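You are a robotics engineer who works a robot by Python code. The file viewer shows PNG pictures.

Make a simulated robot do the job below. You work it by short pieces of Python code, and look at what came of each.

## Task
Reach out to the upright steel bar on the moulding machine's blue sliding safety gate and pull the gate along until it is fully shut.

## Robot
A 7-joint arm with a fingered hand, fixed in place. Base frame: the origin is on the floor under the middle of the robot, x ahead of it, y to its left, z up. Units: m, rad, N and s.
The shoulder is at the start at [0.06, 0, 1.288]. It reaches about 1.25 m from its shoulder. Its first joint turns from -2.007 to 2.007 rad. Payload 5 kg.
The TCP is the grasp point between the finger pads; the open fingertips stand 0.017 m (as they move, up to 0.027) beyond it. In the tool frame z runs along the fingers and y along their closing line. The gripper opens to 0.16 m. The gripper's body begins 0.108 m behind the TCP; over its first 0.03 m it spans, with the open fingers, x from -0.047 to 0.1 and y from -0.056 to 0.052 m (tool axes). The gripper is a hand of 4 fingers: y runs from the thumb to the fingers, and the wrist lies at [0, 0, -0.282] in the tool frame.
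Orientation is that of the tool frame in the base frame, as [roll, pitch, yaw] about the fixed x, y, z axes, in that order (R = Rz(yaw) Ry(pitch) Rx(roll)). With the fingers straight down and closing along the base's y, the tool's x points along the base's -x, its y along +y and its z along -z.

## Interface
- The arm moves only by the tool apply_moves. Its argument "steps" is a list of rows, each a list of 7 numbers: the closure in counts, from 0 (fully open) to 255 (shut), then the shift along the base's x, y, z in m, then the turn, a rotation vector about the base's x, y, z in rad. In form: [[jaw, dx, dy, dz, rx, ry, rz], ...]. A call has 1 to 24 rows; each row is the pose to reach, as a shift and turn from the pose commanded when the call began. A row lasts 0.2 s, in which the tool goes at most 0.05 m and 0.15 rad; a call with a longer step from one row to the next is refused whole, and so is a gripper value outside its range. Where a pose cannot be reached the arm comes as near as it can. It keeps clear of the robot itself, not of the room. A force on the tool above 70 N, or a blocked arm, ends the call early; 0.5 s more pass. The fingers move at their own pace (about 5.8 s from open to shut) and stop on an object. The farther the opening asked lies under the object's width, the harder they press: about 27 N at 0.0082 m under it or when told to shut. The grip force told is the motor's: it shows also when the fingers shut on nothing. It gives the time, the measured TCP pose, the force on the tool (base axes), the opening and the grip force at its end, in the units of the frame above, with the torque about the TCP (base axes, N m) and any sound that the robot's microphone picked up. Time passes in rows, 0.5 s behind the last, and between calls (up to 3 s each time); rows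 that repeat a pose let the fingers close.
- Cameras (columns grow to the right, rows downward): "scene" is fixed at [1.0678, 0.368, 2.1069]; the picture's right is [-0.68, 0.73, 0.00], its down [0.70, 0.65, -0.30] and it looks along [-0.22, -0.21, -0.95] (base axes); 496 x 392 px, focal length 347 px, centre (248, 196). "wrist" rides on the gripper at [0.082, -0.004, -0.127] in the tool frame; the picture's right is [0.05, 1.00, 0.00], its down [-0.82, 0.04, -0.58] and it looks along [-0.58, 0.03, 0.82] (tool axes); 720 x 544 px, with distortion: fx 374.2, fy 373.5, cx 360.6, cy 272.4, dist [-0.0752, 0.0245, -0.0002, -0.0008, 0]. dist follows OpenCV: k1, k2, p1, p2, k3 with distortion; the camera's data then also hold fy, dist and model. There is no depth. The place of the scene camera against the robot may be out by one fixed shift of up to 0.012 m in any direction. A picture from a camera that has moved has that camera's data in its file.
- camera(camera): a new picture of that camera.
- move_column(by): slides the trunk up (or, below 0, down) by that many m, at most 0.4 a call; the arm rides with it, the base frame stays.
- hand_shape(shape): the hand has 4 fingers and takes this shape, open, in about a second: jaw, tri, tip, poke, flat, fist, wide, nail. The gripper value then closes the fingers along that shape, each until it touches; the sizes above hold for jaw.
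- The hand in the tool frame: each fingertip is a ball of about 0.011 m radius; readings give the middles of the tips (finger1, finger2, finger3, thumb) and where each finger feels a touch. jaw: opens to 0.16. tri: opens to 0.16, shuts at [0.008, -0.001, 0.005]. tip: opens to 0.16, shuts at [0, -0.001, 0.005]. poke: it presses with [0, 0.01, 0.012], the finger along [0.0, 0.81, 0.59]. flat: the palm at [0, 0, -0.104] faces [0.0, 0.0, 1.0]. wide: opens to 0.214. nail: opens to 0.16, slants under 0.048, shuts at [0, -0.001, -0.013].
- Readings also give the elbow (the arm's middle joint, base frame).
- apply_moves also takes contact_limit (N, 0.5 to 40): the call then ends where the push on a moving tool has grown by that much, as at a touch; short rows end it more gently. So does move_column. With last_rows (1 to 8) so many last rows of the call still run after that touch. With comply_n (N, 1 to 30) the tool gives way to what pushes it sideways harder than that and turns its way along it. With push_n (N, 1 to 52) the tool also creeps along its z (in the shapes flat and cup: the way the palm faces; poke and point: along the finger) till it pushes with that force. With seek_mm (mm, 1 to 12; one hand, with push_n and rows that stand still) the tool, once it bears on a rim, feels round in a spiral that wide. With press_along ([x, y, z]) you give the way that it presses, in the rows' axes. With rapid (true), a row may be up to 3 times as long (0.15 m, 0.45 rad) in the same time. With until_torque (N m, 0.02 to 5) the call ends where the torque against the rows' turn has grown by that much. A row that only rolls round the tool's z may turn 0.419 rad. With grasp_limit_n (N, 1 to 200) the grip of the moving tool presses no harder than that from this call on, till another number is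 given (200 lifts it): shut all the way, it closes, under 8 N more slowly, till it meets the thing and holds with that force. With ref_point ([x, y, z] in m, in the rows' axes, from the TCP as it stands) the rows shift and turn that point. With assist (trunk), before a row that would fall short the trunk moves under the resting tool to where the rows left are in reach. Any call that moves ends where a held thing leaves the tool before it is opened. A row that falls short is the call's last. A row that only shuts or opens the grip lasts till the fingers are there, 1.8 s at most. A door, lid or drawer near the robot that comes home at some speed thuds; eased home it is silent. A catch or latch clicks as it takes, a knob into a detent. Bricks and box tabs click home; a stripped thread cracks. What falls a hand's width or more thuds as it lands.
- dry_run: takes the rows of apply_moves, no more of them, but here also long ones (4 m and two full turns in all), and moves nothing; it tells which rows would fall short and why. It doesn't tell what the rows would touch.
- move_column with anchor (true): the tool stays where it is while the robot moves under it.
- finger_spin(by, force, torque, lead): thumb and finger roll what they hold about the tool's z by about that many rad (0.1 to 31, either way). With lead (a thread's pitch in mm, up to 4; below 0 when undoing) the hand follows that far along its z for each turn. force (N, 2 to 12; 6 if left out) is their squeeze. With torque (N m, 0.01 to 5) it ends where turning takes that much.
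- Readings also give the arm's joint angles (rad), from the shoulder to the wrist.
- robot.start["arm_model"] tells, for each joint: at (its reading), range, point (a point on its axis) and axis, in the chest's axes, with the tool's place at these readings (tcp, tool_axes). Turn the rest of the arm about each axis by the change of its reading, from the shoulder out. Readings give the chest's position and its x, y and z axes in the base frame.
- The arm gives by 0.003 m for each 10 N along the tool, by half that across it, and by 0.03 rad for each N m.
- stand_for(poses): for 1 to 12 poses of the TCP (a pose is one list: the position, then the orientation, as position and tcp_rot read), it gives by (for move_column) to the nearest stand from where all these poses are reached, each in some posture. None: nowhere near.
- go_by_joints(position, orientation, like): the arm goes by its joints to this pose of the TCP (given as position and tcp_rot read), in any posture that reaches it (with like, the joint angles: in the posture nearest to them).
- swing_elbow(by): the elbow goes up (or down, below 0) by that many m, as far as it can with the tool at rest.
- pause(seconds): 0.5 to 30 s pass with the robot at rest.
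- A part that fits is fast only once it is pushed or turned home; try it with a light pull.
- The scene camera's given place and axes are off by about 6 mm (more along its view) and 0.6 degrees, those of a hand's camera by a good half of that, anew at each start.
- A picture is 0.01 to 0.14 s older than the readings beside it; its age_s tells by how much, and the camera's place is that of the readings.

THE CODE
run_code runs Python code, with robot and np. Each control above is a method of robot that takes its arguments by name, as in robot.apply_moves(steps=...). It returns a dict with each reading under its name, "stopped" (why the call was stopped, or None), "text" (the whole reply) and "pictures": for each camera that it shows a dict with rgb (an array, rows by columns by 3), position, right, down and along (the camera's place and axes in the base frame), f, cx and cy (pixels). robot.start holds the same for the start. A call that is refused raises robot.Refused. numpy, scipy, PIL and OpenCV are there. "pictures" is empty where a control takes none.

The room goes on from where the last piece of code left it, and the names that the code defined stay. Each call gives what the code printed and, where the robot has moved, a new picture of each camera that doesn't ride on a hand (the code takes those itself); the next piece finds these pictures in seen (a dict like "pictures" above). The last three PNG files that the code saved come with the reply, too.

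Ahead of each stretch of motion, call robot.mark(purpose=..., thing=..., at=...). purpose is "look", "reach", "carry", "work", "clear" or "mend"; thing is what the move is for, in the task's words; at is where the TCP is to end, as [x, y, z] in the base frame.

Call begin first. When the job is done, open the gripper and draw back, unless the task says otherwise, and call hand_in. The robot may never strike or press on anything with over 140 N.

Request:
begin()

```text
The code runs in /workdir/runs/start0.
t: 0.0
position: [0.7164, -0.0579, 1.0994]
tcp_rot: [3.141, 0.001, 3.141]
contact_force: [-0.2, 0.8, 0.0]
moment: [-0.05, -0.03, -0.05]
finger_gap: 0.1601
grip_force: 0.1
shape: jaw
fingertips: [[0.0304, 0.0904, 0.0075], [-0.0003, 0.0908, 0.0072], [-0.0301, 0.0899, 0.0076], [-0.0009, -0.0919, 0.004]]
joint angles: [0.195, 0.581, 0.141, 1.796, -0.112, 0.771, -1.567]
elbow: [0.3658, -0.0562, 1.6836]
trunk travel left (down, up): [-0.643, 0.347]
chest position: [0.0004, -0.0006, 1.2878]
chest axes: [[1.0, -0.0004, -0.0001], [0.0004, 1.0, 0.0], [0.0001, 0.0, 1.0]]
at 0 s; pictures: scene
```

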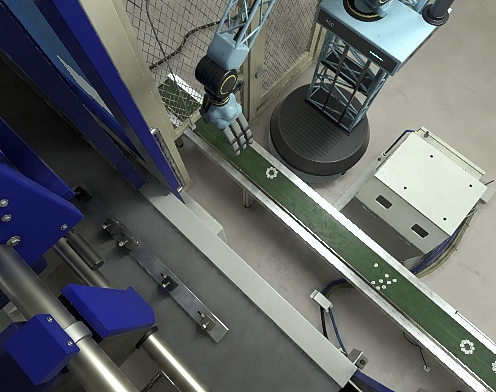

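```python
from PIL import Image
import json
print({k:v for k,v in robot.start.items() if k not in('pictures','text')})
s=robot.camera(camera='scene')['pictures']['scene']
w=robot.camera(camera='wrist')['pictures']['wrist']
for p in (s,w): print({k:v for k,v in p.items() if k!='rgb'})
Image.fromarray(s['rgb']).resize((1488,1176),Image.LANCZOS).save('s.png')
Image.fromarray(w['rgb']).save('w.png')
```

```text
{'stopped': None, 't': 0.0, 'position': [0.7164, -0.0579, 1.0994], 'tcp_rot': [3.141, 0.001, 3.141], 'contact_force': [-0.2, 0.8, 0.0], 'moment': [-0.05, -0.03, -0.05], 'finger_gap': 0.1601, 'grip_force': 0.1, 'shape': 'jaw', 'fingertips': [[0.0304, 0.0904, 0.0075], [-0.0003, 0.0908, 0.0072], [-0.0301, 0.0899, 0.0076], [-0.0009, -0.0919, 0.004]], 'joint angles': [0.195, 0.581, 0.141, 1.796, -0.112, 0.771, -1.567], 'elbow': [0.3658, -0.0562, 1.6836], 'trunk travel left (down, up)': [-0.643, 0.347], 'chest position': [0.0004, -0.0006, 1.2878], 'chest axes': [[1.0, -0.0004, -0.0001], [0.0004, 1.0, 0.0], [0.0001, 0.0, 1.0]], 'arm_model': {'at': [0.19548, 0.58085, 0.14155, 1.79647, -0.11153, 0.77196, -1.56713], 'range': [[-1.95477, 1.95477], [-0.31416, 2.70526], [-2.56563, 2.56563], [0.03491, 2.56563], [-2.86234, 2.86234], [-2.00713, 2.00713], [-3.00197, 3.00197]], 'point': [[0.0599, 0.0, -0.0999], [0.0599, -0.0001, 0.0001], [0.1405, -0.016, 0.1253], [0.3648, -0.0543, 0.394], [0.4985, -0.0587, 0.3183], [0.717, -0.058, 0.0938], [0.7171, -0.058, 0.0238]], 'axis': [[0.0001, 0.0, -1.0], [0.1943, 0.9809, 0.0001], [0.5382, -0.1067, 0.836], [0.0767, 0.994, 0.0775], [0.6976, 0.002, -0.7165], [-0.0031, 1.0, -0.0002], [0.0002, -0.0002, -1.0]], 'slides': [False, False, False, False, False, False, False], 'tcp': [0.7171, -0.0581, -0.188], 'tool_axes': [[-1.0, 0.0005, -0.0002], [0.0005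, 1.0, -0.0002], [0.0002, -0.0002, -1.0]]}}
{'position': array([1.0678, 0.368 , 2.1069]), 'right': array([-0.6782,  0.7348,  0.    ]), 'down': array([ 0.6999,  0.646 , -0.3048]), 'along': array([-0.224 , -0.2067, -0.9524]), 'f': 347.2, 'cx': 248.0, 'cy': 196.0, 'age_s': 0.109}
{'position': array([ 0.6353, -0.062 ,  1.2263]), 'right': array([-5.060e-02,  9.987e-01, -5.000e-04]), 'down': array([0.8152, 0.0416, 0.5776]), 'along': array([ 0.5769,  0.0288, -0.8163]), 'f': 374.2, 'cx': 360.6, 'cy': 272.4, 'fy': 373.5, 'dist': array([-0.0752,  0.0245, -0.0002, -0.0008,  0.    ]), 'model': 'radial', 'age_s': 0.037}
at 0 s; pictures: s.png, w.png
```

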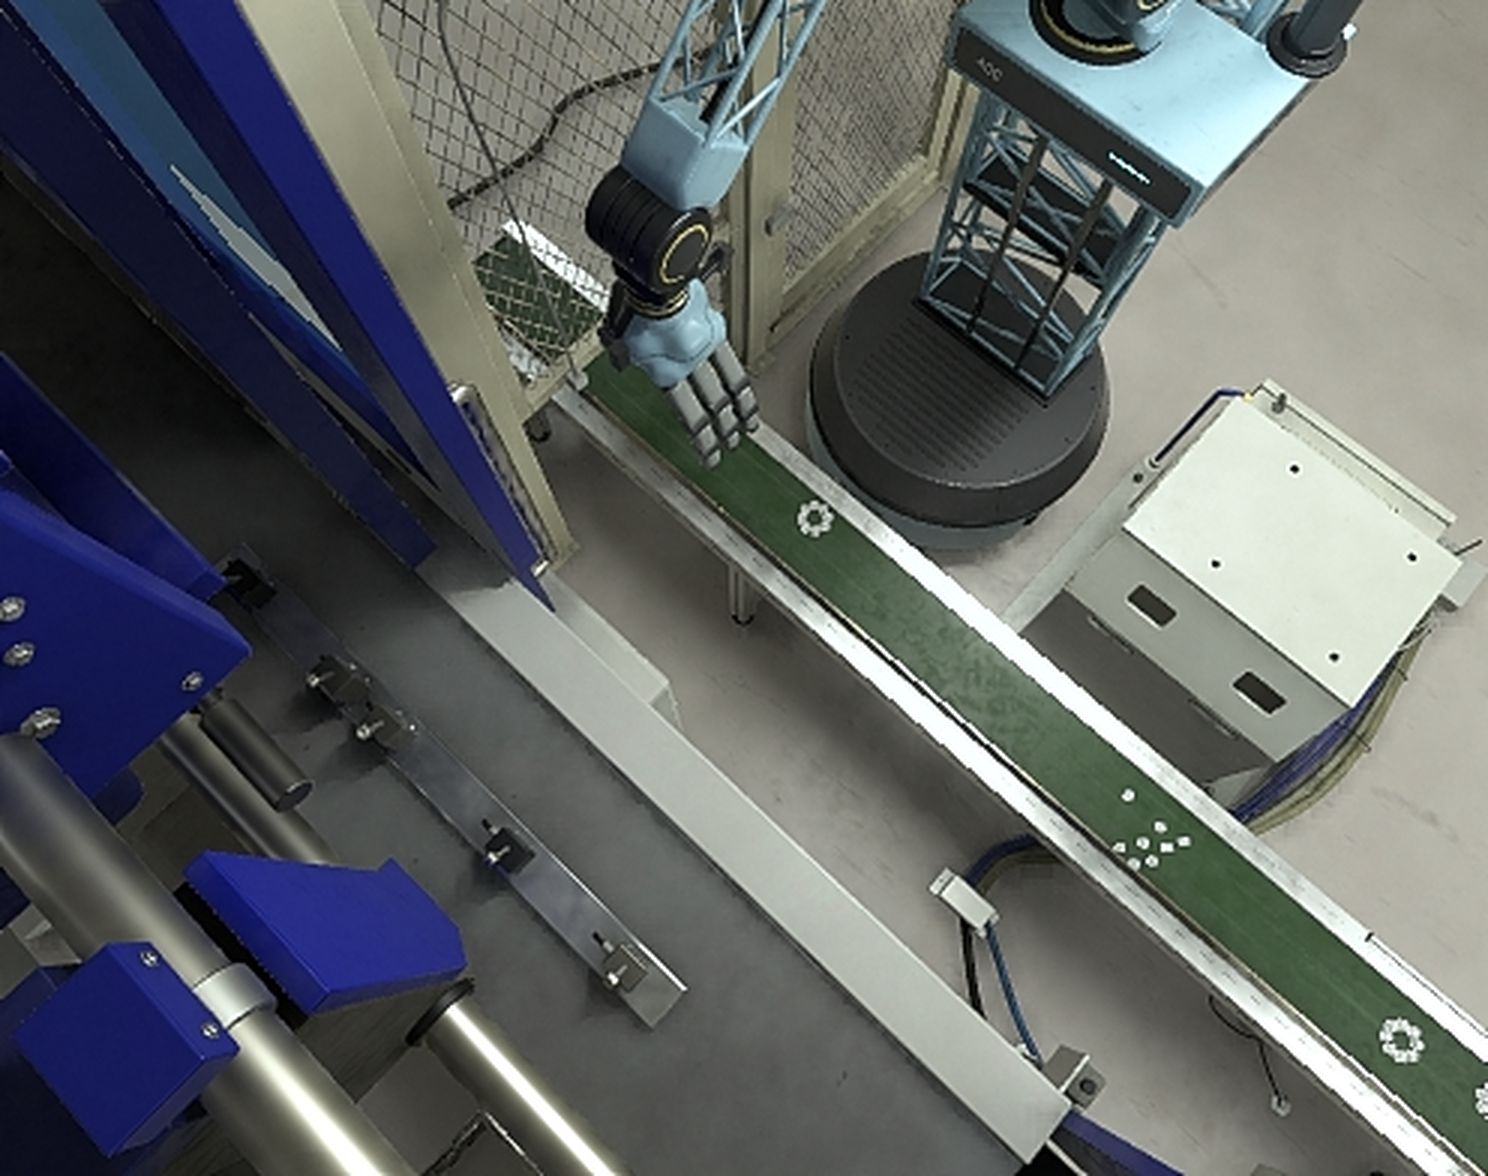

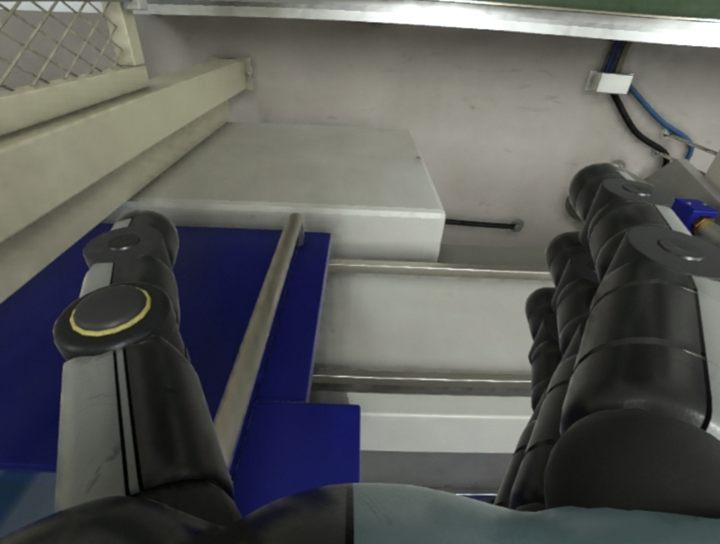

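```python
import cv2
def ray(p,u,v):
    if 'dist' in p:
        K=np.array([[p['f'],0,p['cx']],[0,p['fy'],p['cy']],[0,0,1]])
        x,y=cv2.undistortPoints(np.array([[[u,v]]],float),K,np.array(p['dist']))[0,0]
    else:
        x,y=(u-p['cx'])/p['f'],(v-p['cy'])/p['f']
    d=np.array(p['along'])+x*np.array(p['right'])+y*np.array(p['down'])
    return np.array(p['position']),d/np.linalg.norm(d)
def proj(p,X):
    X=np.atleast_2d(X)-p['position']
    c=np.stack([X@p['right'],X@p['down'],X@p['along']],1)
    K=np.array([[p['f'],0,p['cx']],[0,p.get('fy',p['f']),p['cy']],[0,0,1]])
    return cv2.projectPoints(c,np.zeros(3),np.zeros(3),K,np.array(p.get('dist',np.zeros(5))))[0][:,0]
def tri(*rs):
    A=np.zeros((3,3));b=np.zeros(3)
    for o,d in rs:
        M=np.eye(3)-np.outer(d,d);A+=M;b+=M@o
    X=np.linalg.solve(A,b)
    return X,[np.linalg.norm(np.cross(X-o,d)) for o,d in rs]
def onplane(r,ax,val):
    o,d=r;return o+d*(val-o[ax])/d[ax]
def crop(p,x0,y0,x1,y1,k,name,gain=1):
    a=p['rgb'][y0:y1,x0:x1].astype(float)/255
    a=(a**(1/gain)*255).astype(np.uint8)
    Image.fromarray(a).resize(((x1-x0)*k,(y1-y0)*k),Image.BICUBIC).save(name)
s0,w0=s,w
crop(s,120,110,220,220,10,'a.png',1.3)
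crop(w,190,180,400,500,4,'b.png',1.3)
crop(s,290,280,420,392,9,'c.png',1.3)
print(tri(ray(s,180,189),ray(w,296,217)))
```

```text
(array([ 0.90875643, -0.15939554,  0.70515048]), [np.float64(0.011092897194785017), np.float64(0.011092897194785144)])
at 0 s; pictures: a.png, b.png, c.png
```

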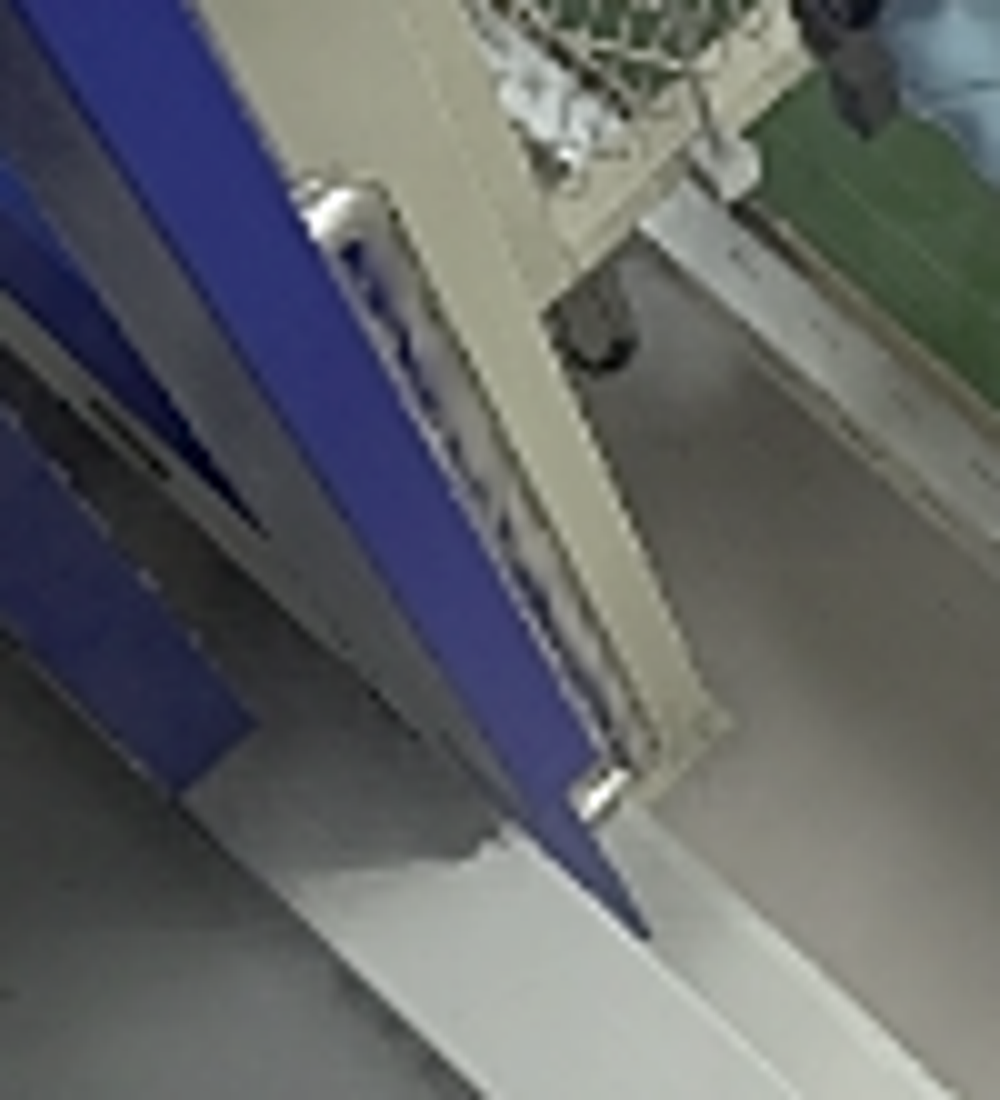

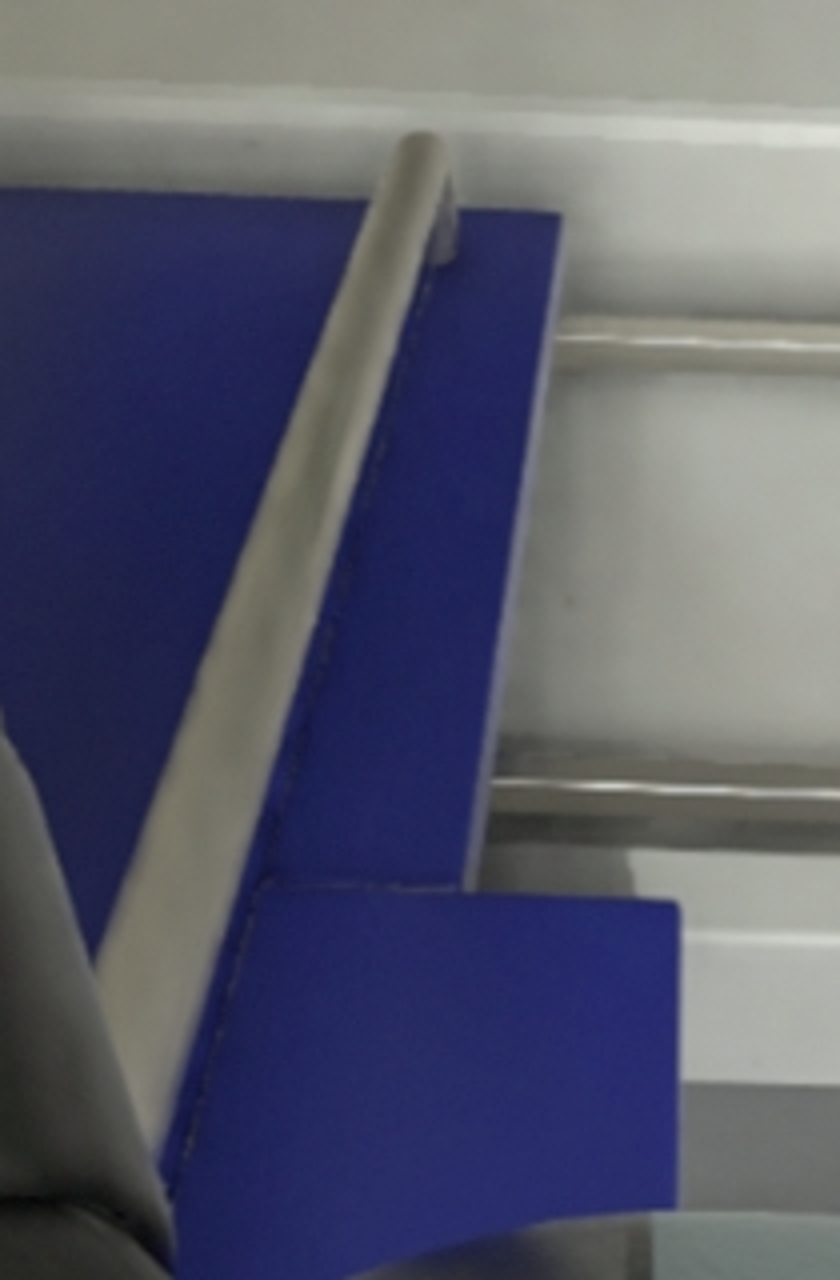

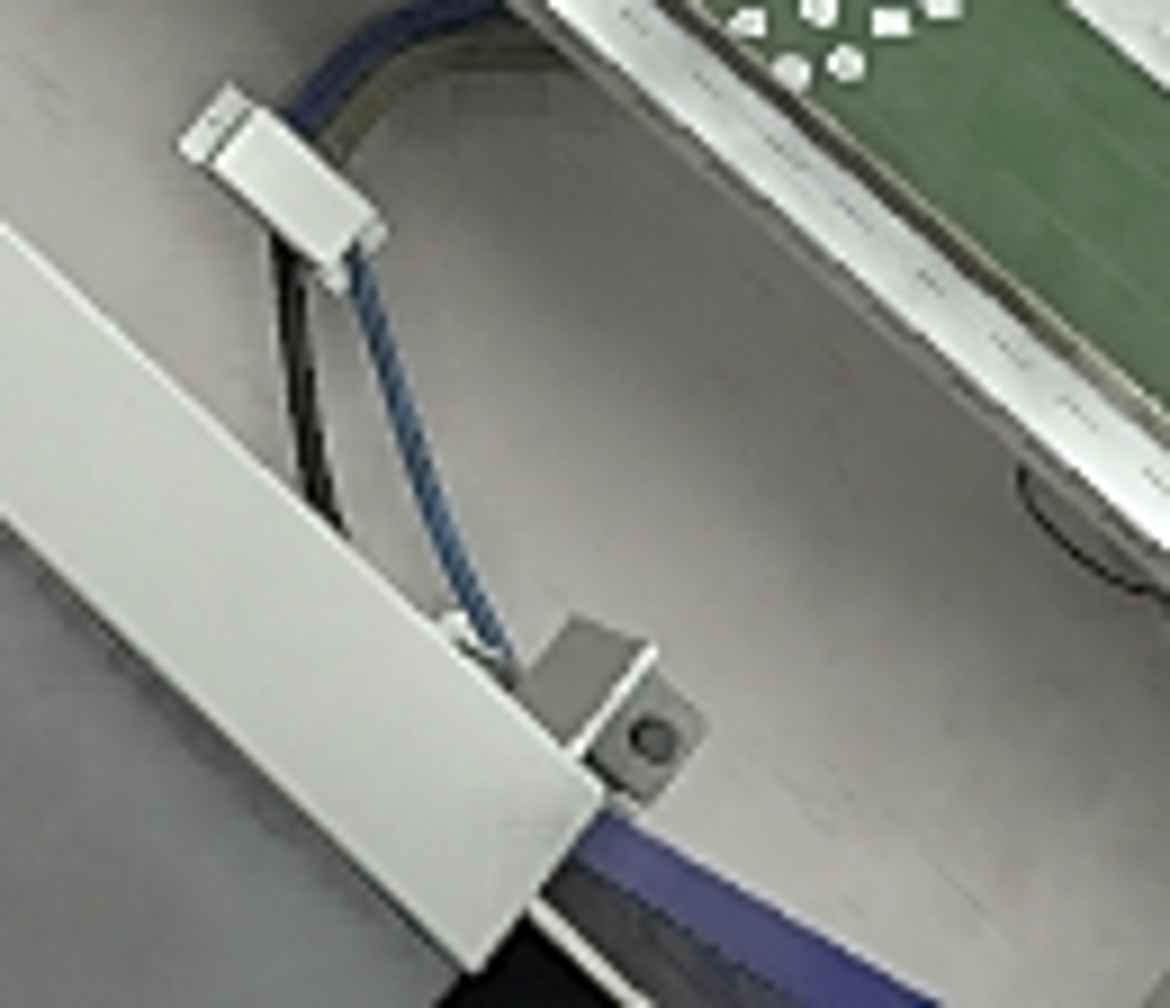

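```python
np.set_printoptions(precision=4,suppress=True)
print('bar bottom',tri(ray(s,183,185),ray(w,295,217.5)))
print('foot',tri(ray(s,177.5,190.7),ray(w,300,242)))
# plan-view lines
def az(p,u,v):
    o,d=ray(p,u,v);return o[:2],d[:2]/np.linalg.norm(d[:2]),d[2]/np.linalg.norm(d[:2])
for a in [(s,155,131),(s,183,185)]:
  for b in [(w,295,217.5),(w,227.5,430)]:
    o1,d1,k1=az(*a);o2,d2,k2=az(*b)
    t=np.linalg.solve(np.array([d1,-d2]).T,o2-o1)
    print(o1+t[0]*d1,s['position'][2]+k1*t[0],w['position'][2]+k2*t[1])
print('gate corner?',tri(ray(s,184.5,203.5),ray(w,330,233)))
print('gate step corner?',tri(ray(s,170,191),ray(w,360,405)))
# directions
for name,p,a,b in [('sill front',s,(172,192.5),(356.5,367.5)),('sill back',s,(138,189),(342,387.5)),('rail',w,(330,264),(545,273)),('rail2',w,(314,375.5),(530,380)),('sillw',w,(362,414),(520,419))]:
    A=onplane(ray(p,*a),2,1.0);B=onplane(ray(p,*b),2,1.0)
    print(name,A,B,np.degrees(np.arctan2(B[0]-A[0],B[1]-A[1])))
for z in (0.9,0.95,1.0,1.05):
    print(z,onplane(ray(s,172,192.5),2,z),onplane(ray(s,356.5,367.5),2,z),onplane(ray(w,362,414),2,z),onplane(ray(w,360,405),2,z))
```

```text
bar bottom (array([ 0.8922, -0.1533,  0.7366]), [np.float64(0.008628064732580203), np.float64(0.00862806473258007)])
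foot (array([ 0.9265, -0.1464,  0.7491]), [np.float64(0.009343321042157801), np.float64(0.009343321042157831)])
[ 0.8972 -0.1481] 1.2258847751177966 0.7192017509754499
[ 0.8968 -0.1493] 1.2238649952890137 1.0696347160880866
[ 0.8989 -0.1486] 0.7714991797980681 0.7158363685023053
[ 0.8986 -0.1498] 0.7684173293625416 1.0685925997569985
gate corner? (array([ 0.9397, -0.1048,  0.6951]), [np.float64(0.008965444864042485), np.float64(0.008965444864042634)])
gate step corner? (array([ 0.9685, -0.0602,  1.0011]), [np.float64(0.01575868778589279), np.float64(0.015758687785892872)])
sill front [ 0.9715 -0.0681  1.    ] [0.9773 0.7112 1.    ] 0.42407136431302467
sill back [ 1.0406 -0.1613  1.    ] [1.0465 0.7123 1.    ] 0.38502965348462503
rail [ 0.7889 -0.0767  1.    ] [0.7887 0.0852 1.    ] -0.054050656837957824
rail2 [ 0.9148 -0.0913  1.    ] [0.9131 0.1142 1.    ] -0.479623977252981
sillw [ 0.9735 -0.0435  1.    ] [0.9773 0.1247 1.    ] 1.3030513906366883
0.9 [ 0.9628 -0.1075  0.9   ] [0.9691 0.7422 0.9   ] [ 1.1229 -0.0353  0.9   ] [ 1.1008 -0.0394  0.9   ]
0.95 [ 0.9671 -0.0878  0.95  ] [0.9732 0.7267 0.95  ] [ 1.0482 -0.0394  0.95  ] [ 1.0295 -0.0429  0.95  ]
1.0 [ 0.9715 -0.0681  1.    ] [0.9773 0.7112 1.    ] [ 0.9735 -0.0435  1.    ] [ 0.9581 -0.0463  1.    ]
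1.05 [ 0.9758 -0.0484  1.05  ] [0.9813 0.6957 1.05  ] [ 0.8988 -0.0476  1.05  ] [ 0.8868 -0.0498  1.05  ]
at 0 s; pictures: none, as the robot has not moved
```

```python
print('post base',onplane(ray(s,192,182),2,0),onplane(ray(w,250,60),2,0),onplane(ray(w,245,88),2,0))
for a in [(s,167,110),(s,190,178)]:
  for b in [(w,0,165),(w,240,62),(w,0,245)]:
    o1,d1,k1=az(*a);o2,d2,k2=az(*b)
    t=np.linalg.solve(np.array([d1,-d2]).T,o2-o1)
    print(o1+t[0]*d1,s['position'][2]+k1*t[0],w['position'][2]+k2*t[1])
P0=np.array(robot.start['position'])
rows=[[100,*(np.array(p)-P0),0,-np.pi/2,0] for p in [(0.80,-0.149,1.08),(0.905,-0.149,1.08),(0.905,0.2,1.08),(0.905,0.65,1.08),(0.78,0.62,1.08)]]
print(robot.dry_run(steps=rows)['text'])
```

```text
post base [ 0.7477 -0.4192  0.    ] [ 0.7583 -0.3794  0.    ] [ 0.8357 -0.4025  0.    ]
[ 0.7469 -0.3541] 0.930222299086011 0.9362530446286492
[ 0.7453 -0.3576] 0.9244624165899742 0.18280040979091594
[ 0.7713 -0.2992] 1.0196095529415417 1.0194039221094584
[ 0.7607 -0.3902] 0.15020110545512066 0.9003726572346847
[ 0.759  -0.3944] 0.13943160277707456 0.053003348222973035
[ 0.7867 -0.3261] 0.31567610264333323 0.9959742103780103
every row is in reach
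fingertips at the last pose, as now bent (base frame): [[0.788, 0.71, 1.051], [0.788, 0.71, 1.081], [0.788, 0.71, 1.111], [0.785, 0.528, 1.08]]
at 0 s; pictures: scene
```

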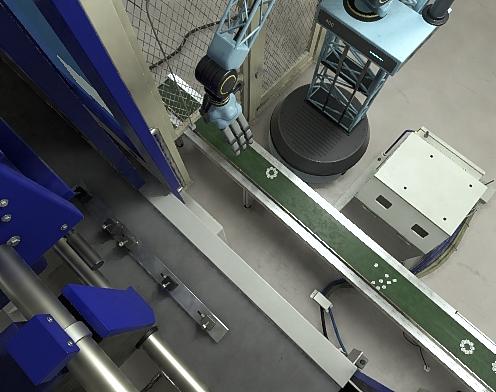

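```python
def ease(n):
    t=np.arange(1,n+1)/n
    return 3*t**2-2*t**3
robot.mark(purpose='reach',thing="upright steel bar on the blue sliding safety gate",at=[0.80,-0.149,1.08])
d=np.array([0.80,-0.149,1.08])-P0
rows=[[round(115*min(1,(i+1)/15)),*(d*e),0,-np.pi/2*e,0] for i,e in enumerate(ease(17))]
r=robot.apply_moves(steps=[[float(x) for x in q] for q in rows])
print(r['text'])
w1=robot.camera(camera='wrist')['pictures']['wrist']
Image.fromarray(w1['rgb']).resize((1440,1088),Image.BICUBIC).save('w.png')
print({k:v for k,v in w1.items() if k!='rgb'})
print(proj(w1,[[0.897,-0.149,z] for z in (1.0,1.08,1.2)]))
```

```text
t: 3.9
position: [0.8008, -0.1489, 1.0805]
tcp_rot: [2.076, 1.568, 2.075]
contact_force: [-0.5, -0.6, -0.1]
moment: [-0.05, 0.01, -0.01]
finger_gap: 0.0871
grip_force: 0.1
shape: jaw
fingertips: [[0.0295, 0.0526, 0.006], [-0.0002, 0.0525, 0.006], [-0.0297, 0.0533, 0.0063], [0.0, -0.0566, 0.0042]]
joint angles: [0.525, 0.976, 0.23, 2.173, -0.387, -1.492, -1.742]
elbow: [0.4419, -0.2081, 1.5313]
joints allow a turn about the tool's z of: [4.014, -2.793]
trunk travel left (down, up): [-0.643, 0.347]
chest position: [0.0002, -0.0006, 1.2879]
chest axes: [[1.0, 0.0, 0.0001], [0.0, 1.0, -0.0001], [-0.0001, 0.0001, 1.0]]
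{'position': array([ 0.6739, -0.1533,  0.9991]), 'right': array([ 0.001 ,  0.9987, -0.0506]), 'down': array([-0.5757,  0.0419,  0.8166]), 'along': array([0.8177, 0.0283, 0.575 ]), 'f': 374.2, 'cx': 360.6, 'cy': 272.4, 'fy': 373.5, 'dist': array([-0.0752,  0.0245, -0.0002, -0.0008,  0.    ]), 'model': 'radial', 'age_s': 0.051}
[[369.3166  20.1256]
 [361.2668 171.5214]
 [353.5129 317.2039]]
at 4 s; pictures: scene, w.png
```

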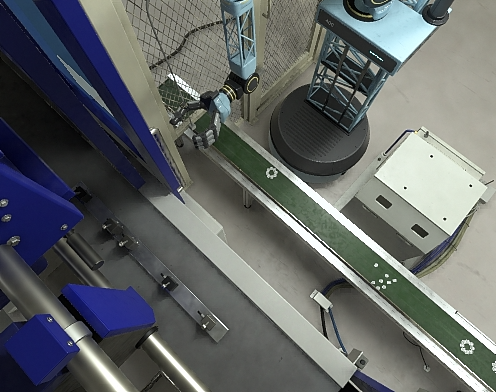

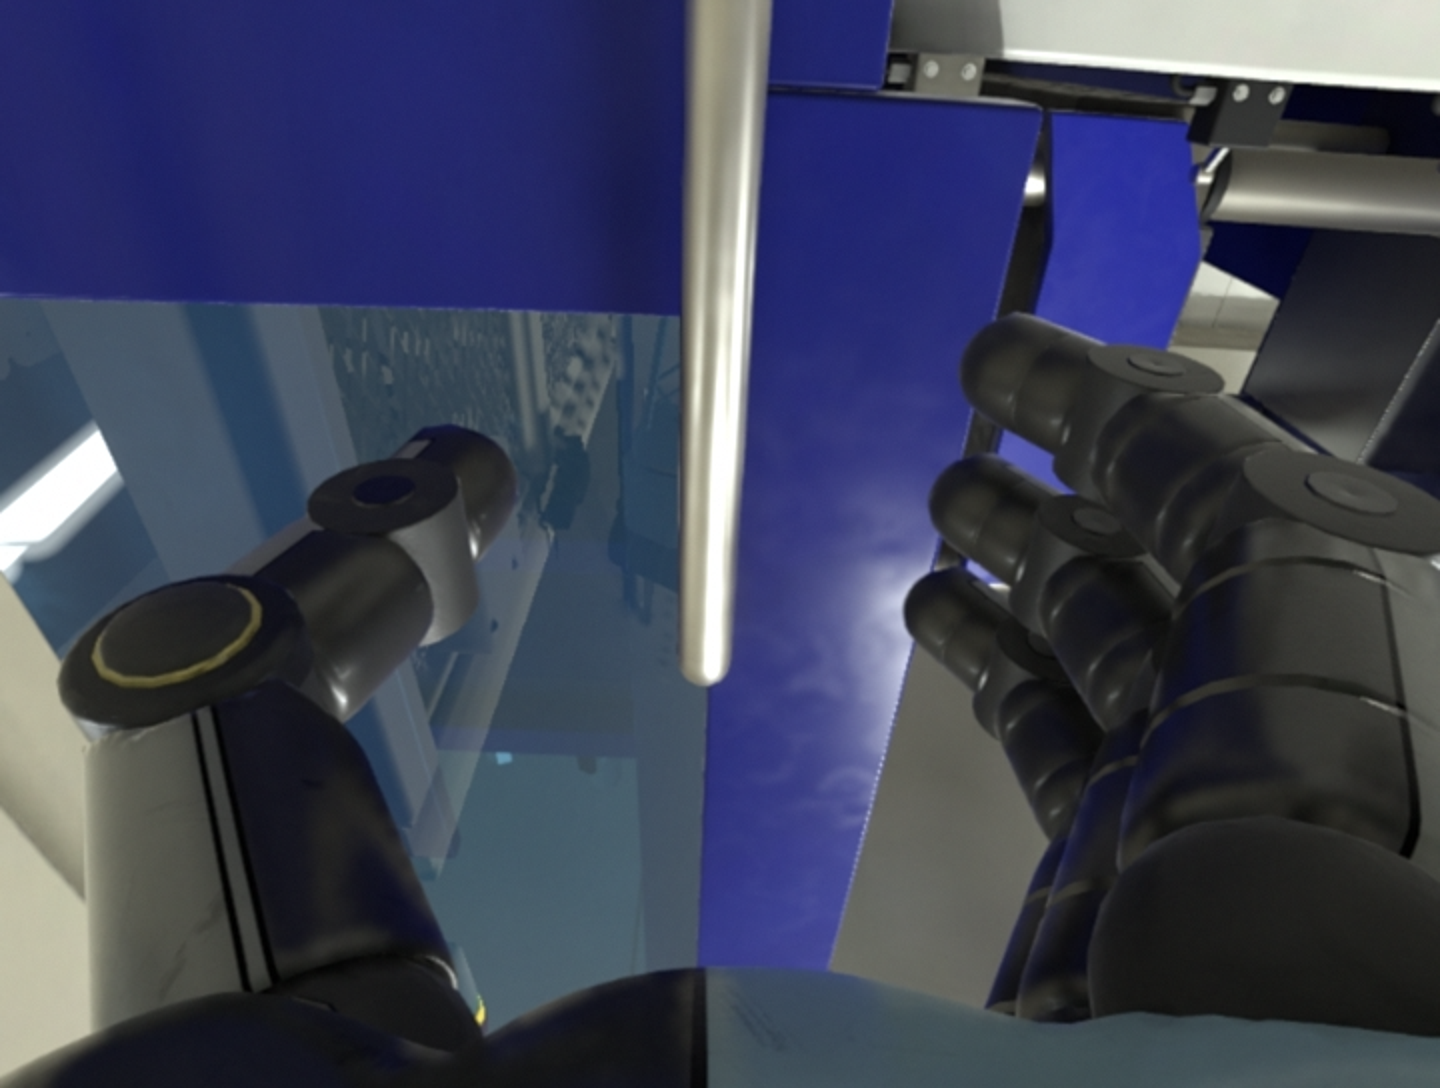

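```python
print('step corner',tri(ray(w1,520,53),ray(w0,360,405.5)))
print('step inner',tri(ray(w1,442,45),ray(w0,306,402)))
for x in (0.94,0.95,0.96): print(onplane(ray(w1,100,150),0,x),onplane(ray(w0,30,471),0,x))
def ang(p,u,v):
    o,d=ray(p,u,v);return np.arctan2(d[1],d[0])
def edges(p,v,u0,u1):
    a=p['rgb'][v-1:v+2,u0:u1].astype(float).mean(0)
    f=a[:,1]-a[:,2]
    th=(np.median(f[:4])+f.max())/2*1.0
    idx=np.where(f>th)[0];i,j=idx[0],idx[-1]
    return u0+i-(f[i]-th)/(f[i]-f[i-1]),u0+j+(f[j]-th)/(f[j]-f[j+1])
for p,v,u0,u1 in [(w1,20,330,400),(w1,80,325,400),(w1,130,325,400),(w0,300,240,300),(w0,350,220,290),(w0,390,213,280)]:
    a,b=edges(p,v,u0,u1);A,B=ang(p,a,v),ang(p,b,v)
    o=p['position'];D=(0.897-o[0])/np.cos((A+B)/2)
    print(v,round(a,1),round(b,1),'y@.897',o[1]+D*np.sin((A+B)/2),'dia',2*D*np.sin((B-A)/2),'slope',np.tan((A+B)/2))
print('top',tri(ray(w1,352,332),ray(s0,155,131.5)))
print('foot',onplane(ray(w0,300,242),0,0.95),onplane(ray(w0,295,217.5),0,0.897))
```

```text
step corner (array([ 0.9444, -0.0486,  1.0113]), [np.float64(0.0018570005726269909), np.float64(0.0018570005726269488)])
step inner (array([ 0.9427, -0.1002,  1.0103]), [np.float64(0.00168761155351748), np.float64(0.0016876115535175238)])
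[ 0.94   -0.3392  1.0868] [ 0.94   -0.3095  1.088 ]
[ 0.95   -0.3462  1.0901] [ 0.95   -0.3176  1.0835]
[ 0.96   -0.3531  1.0934] [ 0.96   -0.3257  1.0789]
20 344.3 383.5 y@.897 -0.15173205733712686 dia 0.01975972696952086 slope 0.007027981456177185
80 343.1 379.2 y@.897 -0.151688146999728 dia 0.019520164623167156 slope 0.007224800539094601
130 341.5 376.6 y@.897 -0.15154986815901372 dia 0.020302727381784038 slope 0.007844607086446753
300 256.6 278.3 y@.897 -0.14951814054216084 dia 0.022002429981257232 slope -0.3344216298898006
350 238.8 263.2 y@.897 -0.15017287470392576 dia 0.021167967811034753 slope -0.3369234799538622
390 225.0 251.2 y@.897 -0.15054864303447985 dia 0.020454904713078852 slope -0.33835935435414527
top (array([ 0.8974, -0.1504,  1.2179]), [np.float64(0.0011459924762759264), np.float64(0.001145992476275949)])
foot [ 0.95   -0.1449  0.7024] [ 0.897  -0.148   0.7196]
at 4 s; pictures: none, as the robot has not moved
```

```python
def go(rows,**k):
    r=robot.apply_moves(steps=[[float(x) for x in q] for q in rows],**k);print(r['text']);return r
def wp(name='w.png'):
    p=robot.camera(camera='wrist')['pictures']['wrist']
    Image.fromarray(p['rgb']).resize((1440,1088),Image.BICUBIC).save(name);return p
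robot.mark(purpose='reach',thing="upright steel bar on the blue sliding safety gate",at=[0.903,-0.150,1.08])
d=np.array([0.103,-0.001,0])
rows=[[round(115+55*(i+1)/7),*(d*e),0,0,0] for i,e in enumerate(ease(7))]
rows+=[[255,*d,0,0,0]]*2
r=go(rows)
w2=wp()
```

```text
t: 8.7
position: [0.9092, -0.153, 1.0801]
tcp_rot: [-0.491, 1.565, -0.494]
contact_force: [13.9, -4.7, -0.4]
mean force: [10.43, -4.03, 0.04]
moment: [0.02, 0.0, 0.05]
finger_gap: 0.0077
grip_force: 27.2
shape: jaw
fingertips: [[0.03, 0.0052, 0.0049], [0.0, 0.005, 0.0046], [-0.0304, 0.006, 0.0053], [-0.0005, -0.0156, 0.002]]
touch: [[0.0305, 0.0051, -0.005], [0.0011, 0.0047, -0.004], [-0.0302, 0.0048, -0.0045], [-0.0005, -0.0107, -0.0077]]
joint angles: [0.475, 1.026, 0.257, 1.922, -0.342, -1.306, -1.709]
elbow: [0.4633, -0.1938, 1.5102]
joints allow a turn about the tool's z of: [3.665, -2.793]
trunk travel left (down, up): [-0.643, 0.347]
chest position: [0.0015, -0.0016, 1.2882]
chest axes: [[1.0, -0.0003, -0.001], [0.0003, 1.0, 0.0004], [0.001, -0.0004, 1.0]]
at 9 s; pictures: scene, w.png
```

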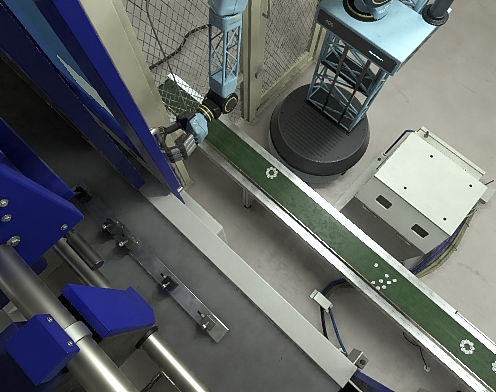

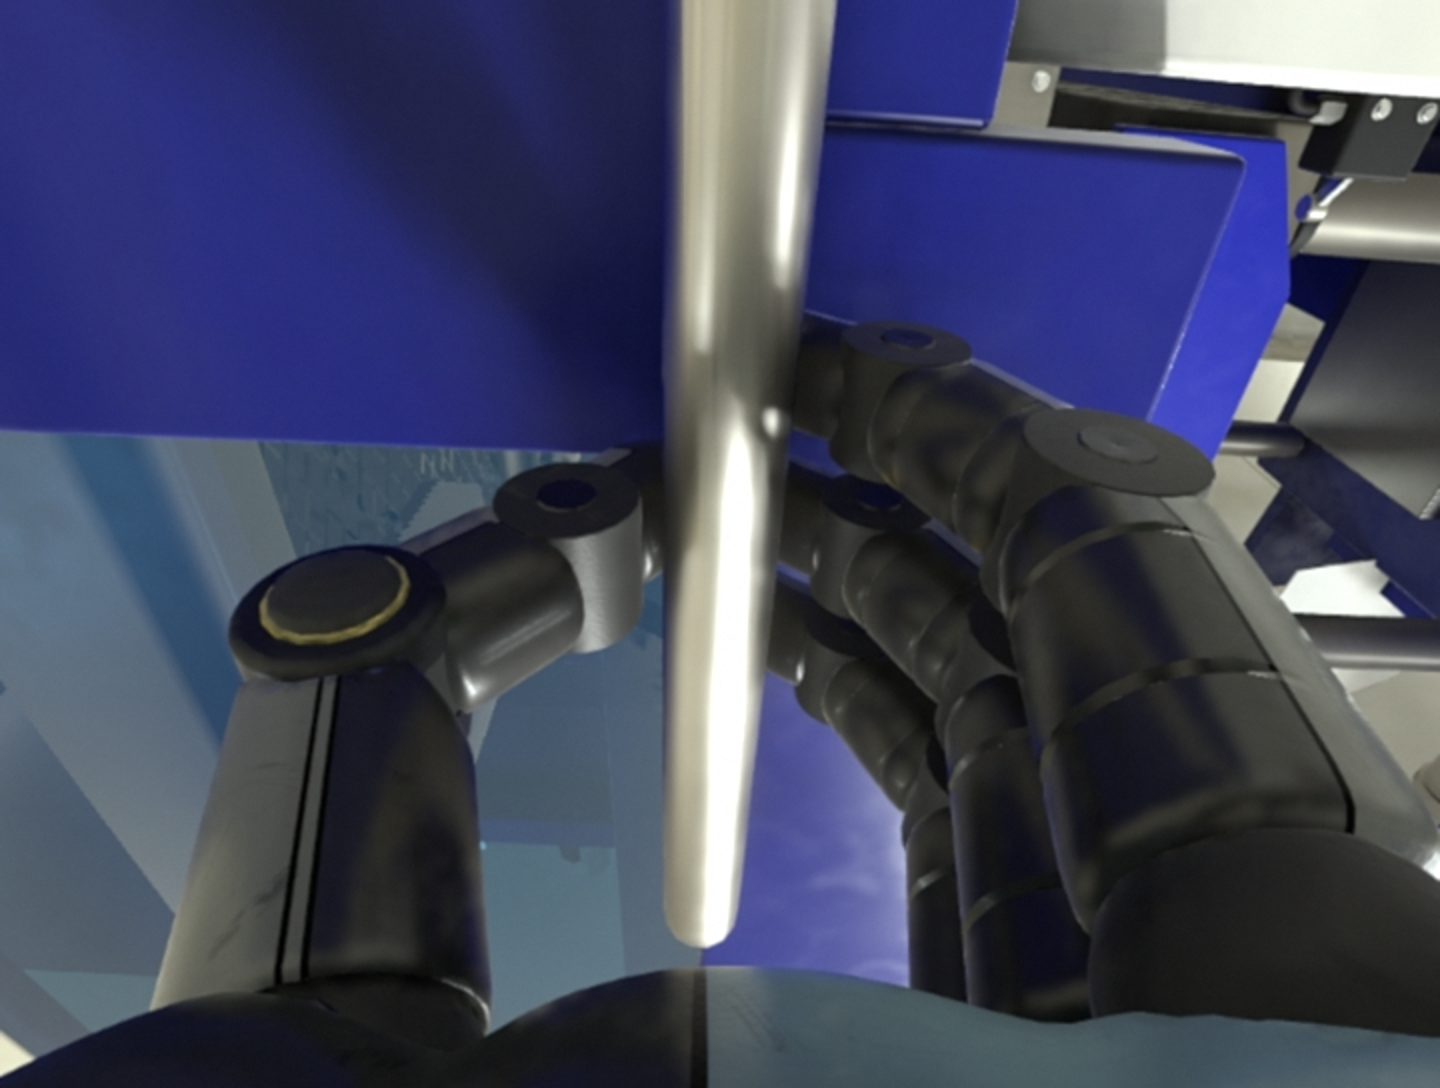

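```python
def trap(n,na=4,nd=4):
    v=np.ones(n)
    v[:na]=(np.arange(na)+0.5)/na
    v[n-nd:]=((np.arange(nd)+0.5)/nd)[::-1]
    return np.cumsum(v)/v.sum()
robot.mark(purpose='work',thing="blue sliding safety gate, by its steel bar",at=[0.906,0.61,1.08])
rows=[[255,0.003*min(1,(i+1)/4),0.32*e,0,0,0,0] for i,e in enumerate(trap(20,6,4))]
r=go(rows)
w3=wp()
```

```text
t: 13.1
position: [0.9125, 0.1644, 1.0797]
tcp_rot: [-0.176, 1.566, -0.181]
contact_force: [8.8, -10.1, -0.5]
moment: [-0.01, 0.0, 0.21]
finger_gap: 0.001
grip_force: 26.9
shape: jaw
fingertips: [[0.0306, 0.0009, 0.004], [0.0005, 0.0042, 0.0053], [-0.0301, 0.0017, 0.0044], [-0.0002, -0.0145, 0.0036]]
touch: [[0.0302, 0.0043, -0.0084], -, [-0.0299, 0.0036, -0.0081], [-0.0002, -0.01, -0.0073]]
joint angles: [0.101, 1.089, 0.468, 1.901, 0.122, -1.428, -2.005]
elbow: [0.521, -0.0296, 1.4861]
joints allow a turn about the tool's z of: [2.967, -2.618]
trunk travel left (down, up): [-0.643, 0.347]
chest position: [0.0011, -0.0018, 1.2884]
chest axes: [[1.0, -0.0002, -0.0008], [0.0002, 1.0, 0.0006], [0.0008, -0.0006, 1.0]]
at 13 s; pictures: scene, w.png
```

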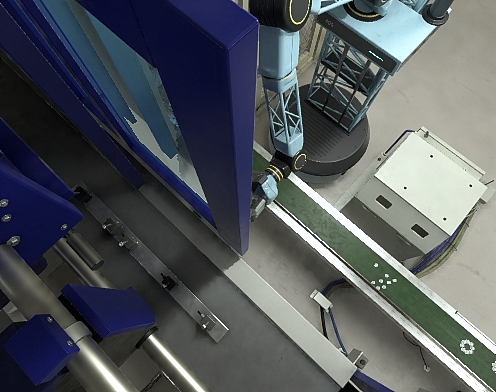

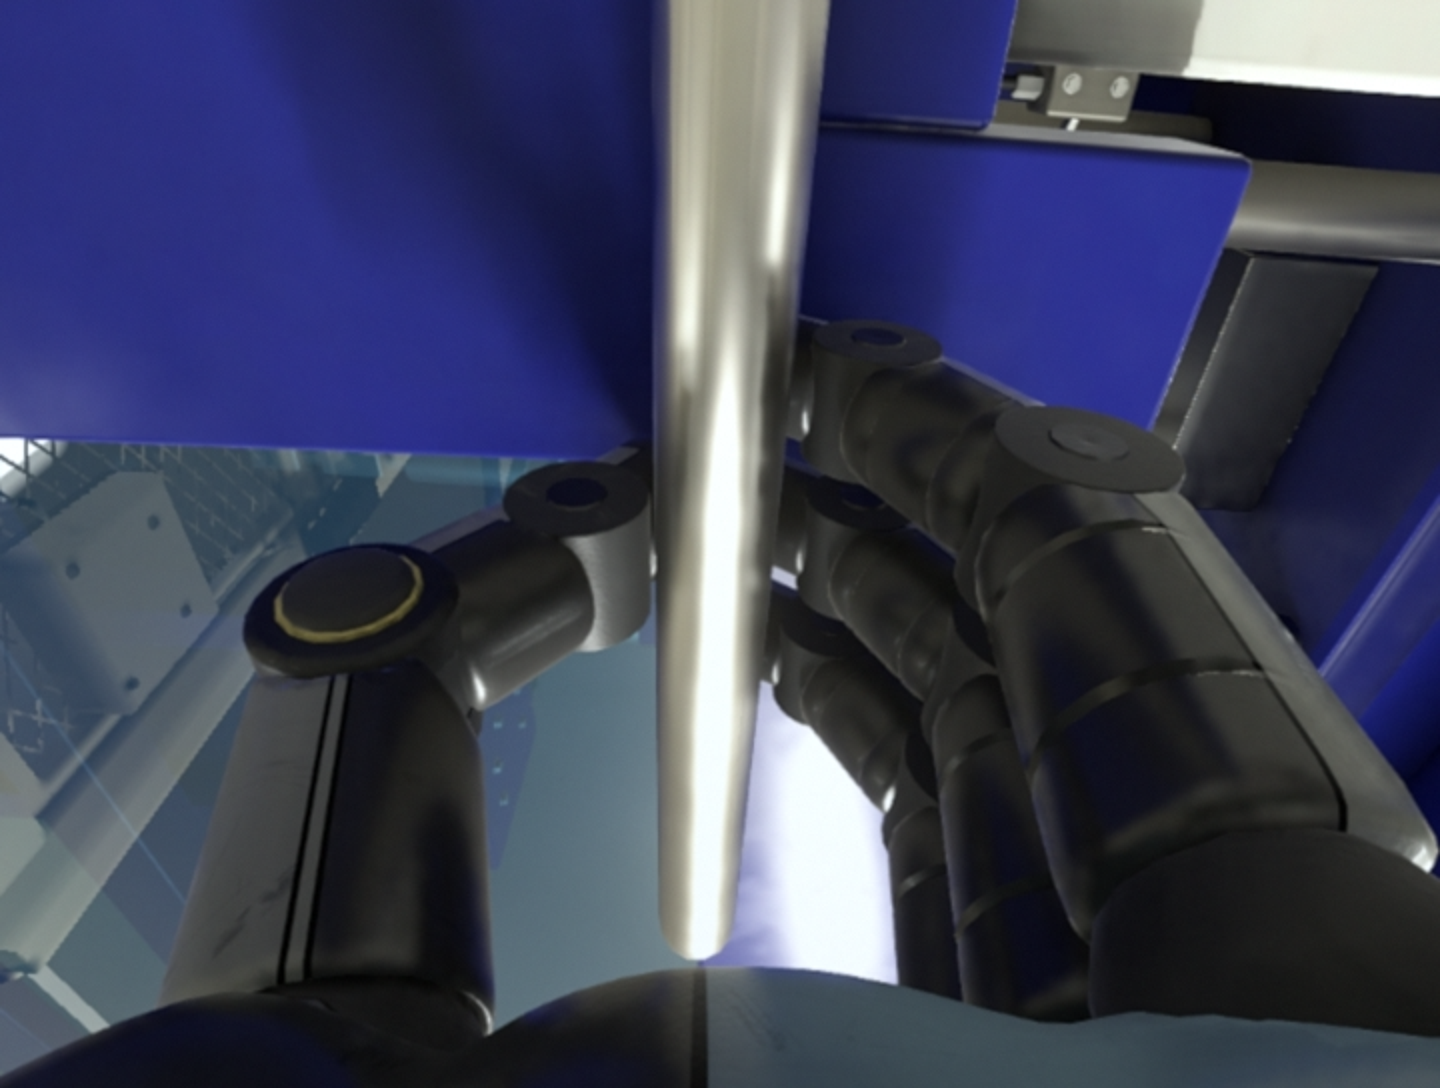

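```python
s3=seen['scene']
e=onplane(ray(s3,248,250),2,1.011);q=onplane(ray(s3,357.5,369.5),2,1.0)
print(e,q,q[1]-e[1])
left=q[1]-e[1]
D=min(0.39,left-0.05)
rows=[[255,0,D*k,0,0,0,0] for k in trap(22,5,6)]
r=go(rows)
w4=wp()
```

```text
[0.9416 0.2516 1.011 ] [0.9795 0.7165 1.    ] 0.46498172219130873
t: 17.9
position: [0.9136, 0.553, 1.0803]
tcp_rot: [-0.234, 1.569, -0.239]
contact_force: [10.8, -10.4, 0.7]
moment: [0.01, 0.02, 0.19]
finger_gap: 0.0007
grip_force: 26.9
shape: jaw
fingertips: [[0.0297, -0.0012, 0.0032], [-0.0007, 0.0028, 0.0045], [-0.0303, -0.0002, 0.0044], [-0.0002, -0.0145, 0.0036]]
touch: [[0.0295, 0.0031, -0.0092], -, [-0.0299, 0.0034, -0.0089], [0.0001, -0.0116, -0.009]]
joint angles: [-0.41, 1.33, 0.639, 1.278, 0.476, -1.375, -2.381]
elbow: [0.5014, 0.2217, 1.3729]
joints allow a turn about the tool's z of: [3.665, -0.873]
trunk travel left (down, up): [-0.643, 0.347]
chest position: [0.0014, 0.0, 1.2864]
chest axes: [[1.0, -0.0002, -0.0008], [0.0002, 1.0, 0.0004], [0.0008, -0.0004, 1.0]]
at 18 s; pictures: scene, w.png
```

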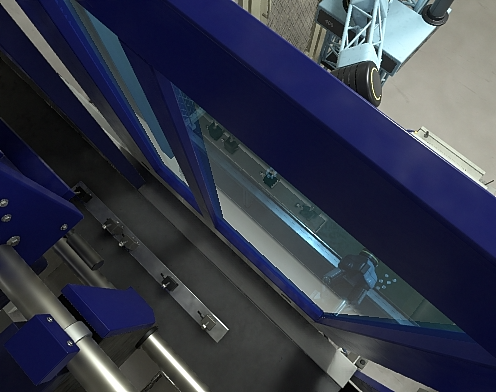

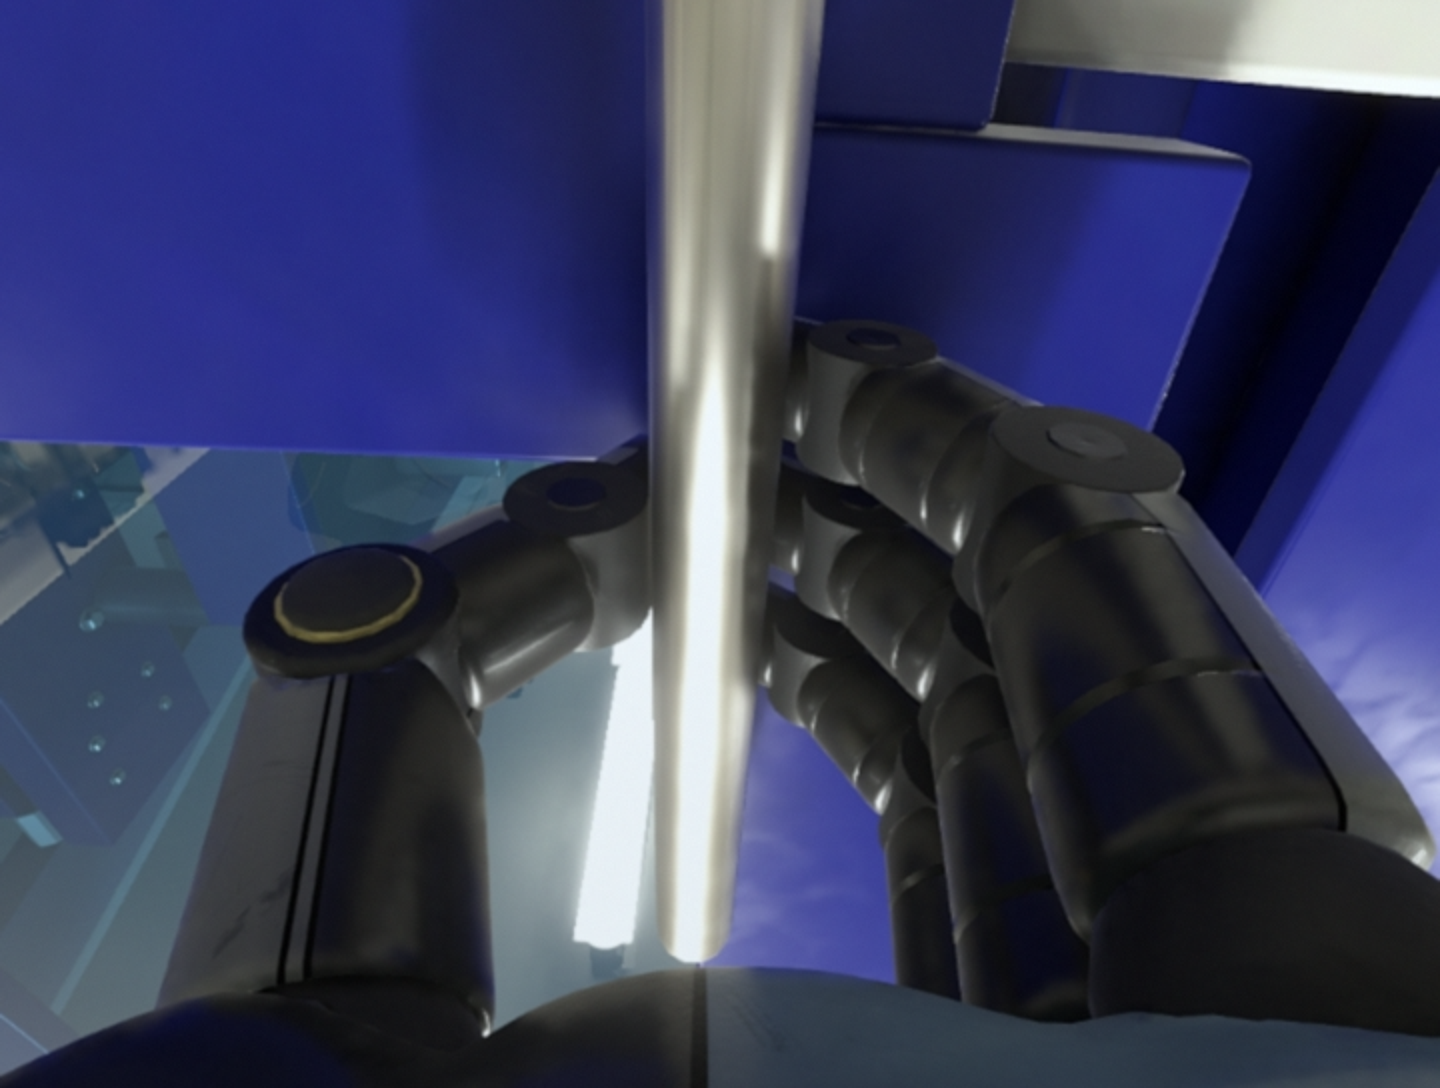

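```python
robot.mark(purpose='work',thing="blue sliding safety gate, by its steel bar",at=[0.913,0.628,1.08])
rows=[[255,0,0.004*(i+1),0,0,0,0] for i in range(24)]
r=go(rows,contact_limit=18)
w5=wp()
s5=robot.camera(camera='scene')['pictures']['scene']
crop(s5,290,280,440,392,8,'c.png',1.5)
```

```text
t: 23.1
position: [0.9134, 0.6503, 1.08]
tcp_rot: [-0.129, 1.57, -0.133]
contact_force: [10.7, -9.9, 0.3]
moment: [-0.02, -0.03, 0.17]
finger_gap: 0.0007
grip_force: 26.8
shape: jaw
fingertips: [[0.0297, -0.0012, 0.0032], [-0.0007, 0.0028, 0.0045], [-0.0301, -0.0004, 0.0031], [-0.0002, -0.0145, 0.0036]]
touch: [[0.0299, 0.0026, -0.009], -, [-0.0292, 0.0031, -0.0084], [0.0001, -0.0109, -0.0077]]
joint angles: [-0.565, 1.443, 0.665, 0.962, 0.532, -1.295, -2.51]
elbow: [0.4691, 0.2882, 1.3158]
joints allow a turn about the tool's z of: [4.538, -0.524]
trunk travel left (down, up): [-0.643, 0.347]
chest position: [-0.0001, 0.0005, 1.289]
chest axes: [[1.0, -0.0001, -0.0008], [0.0001, 1.0, 0.0002], [0.0008, -0.0002, 1.0]]
at 23 s; pictures: scene, w.png, c.png
```

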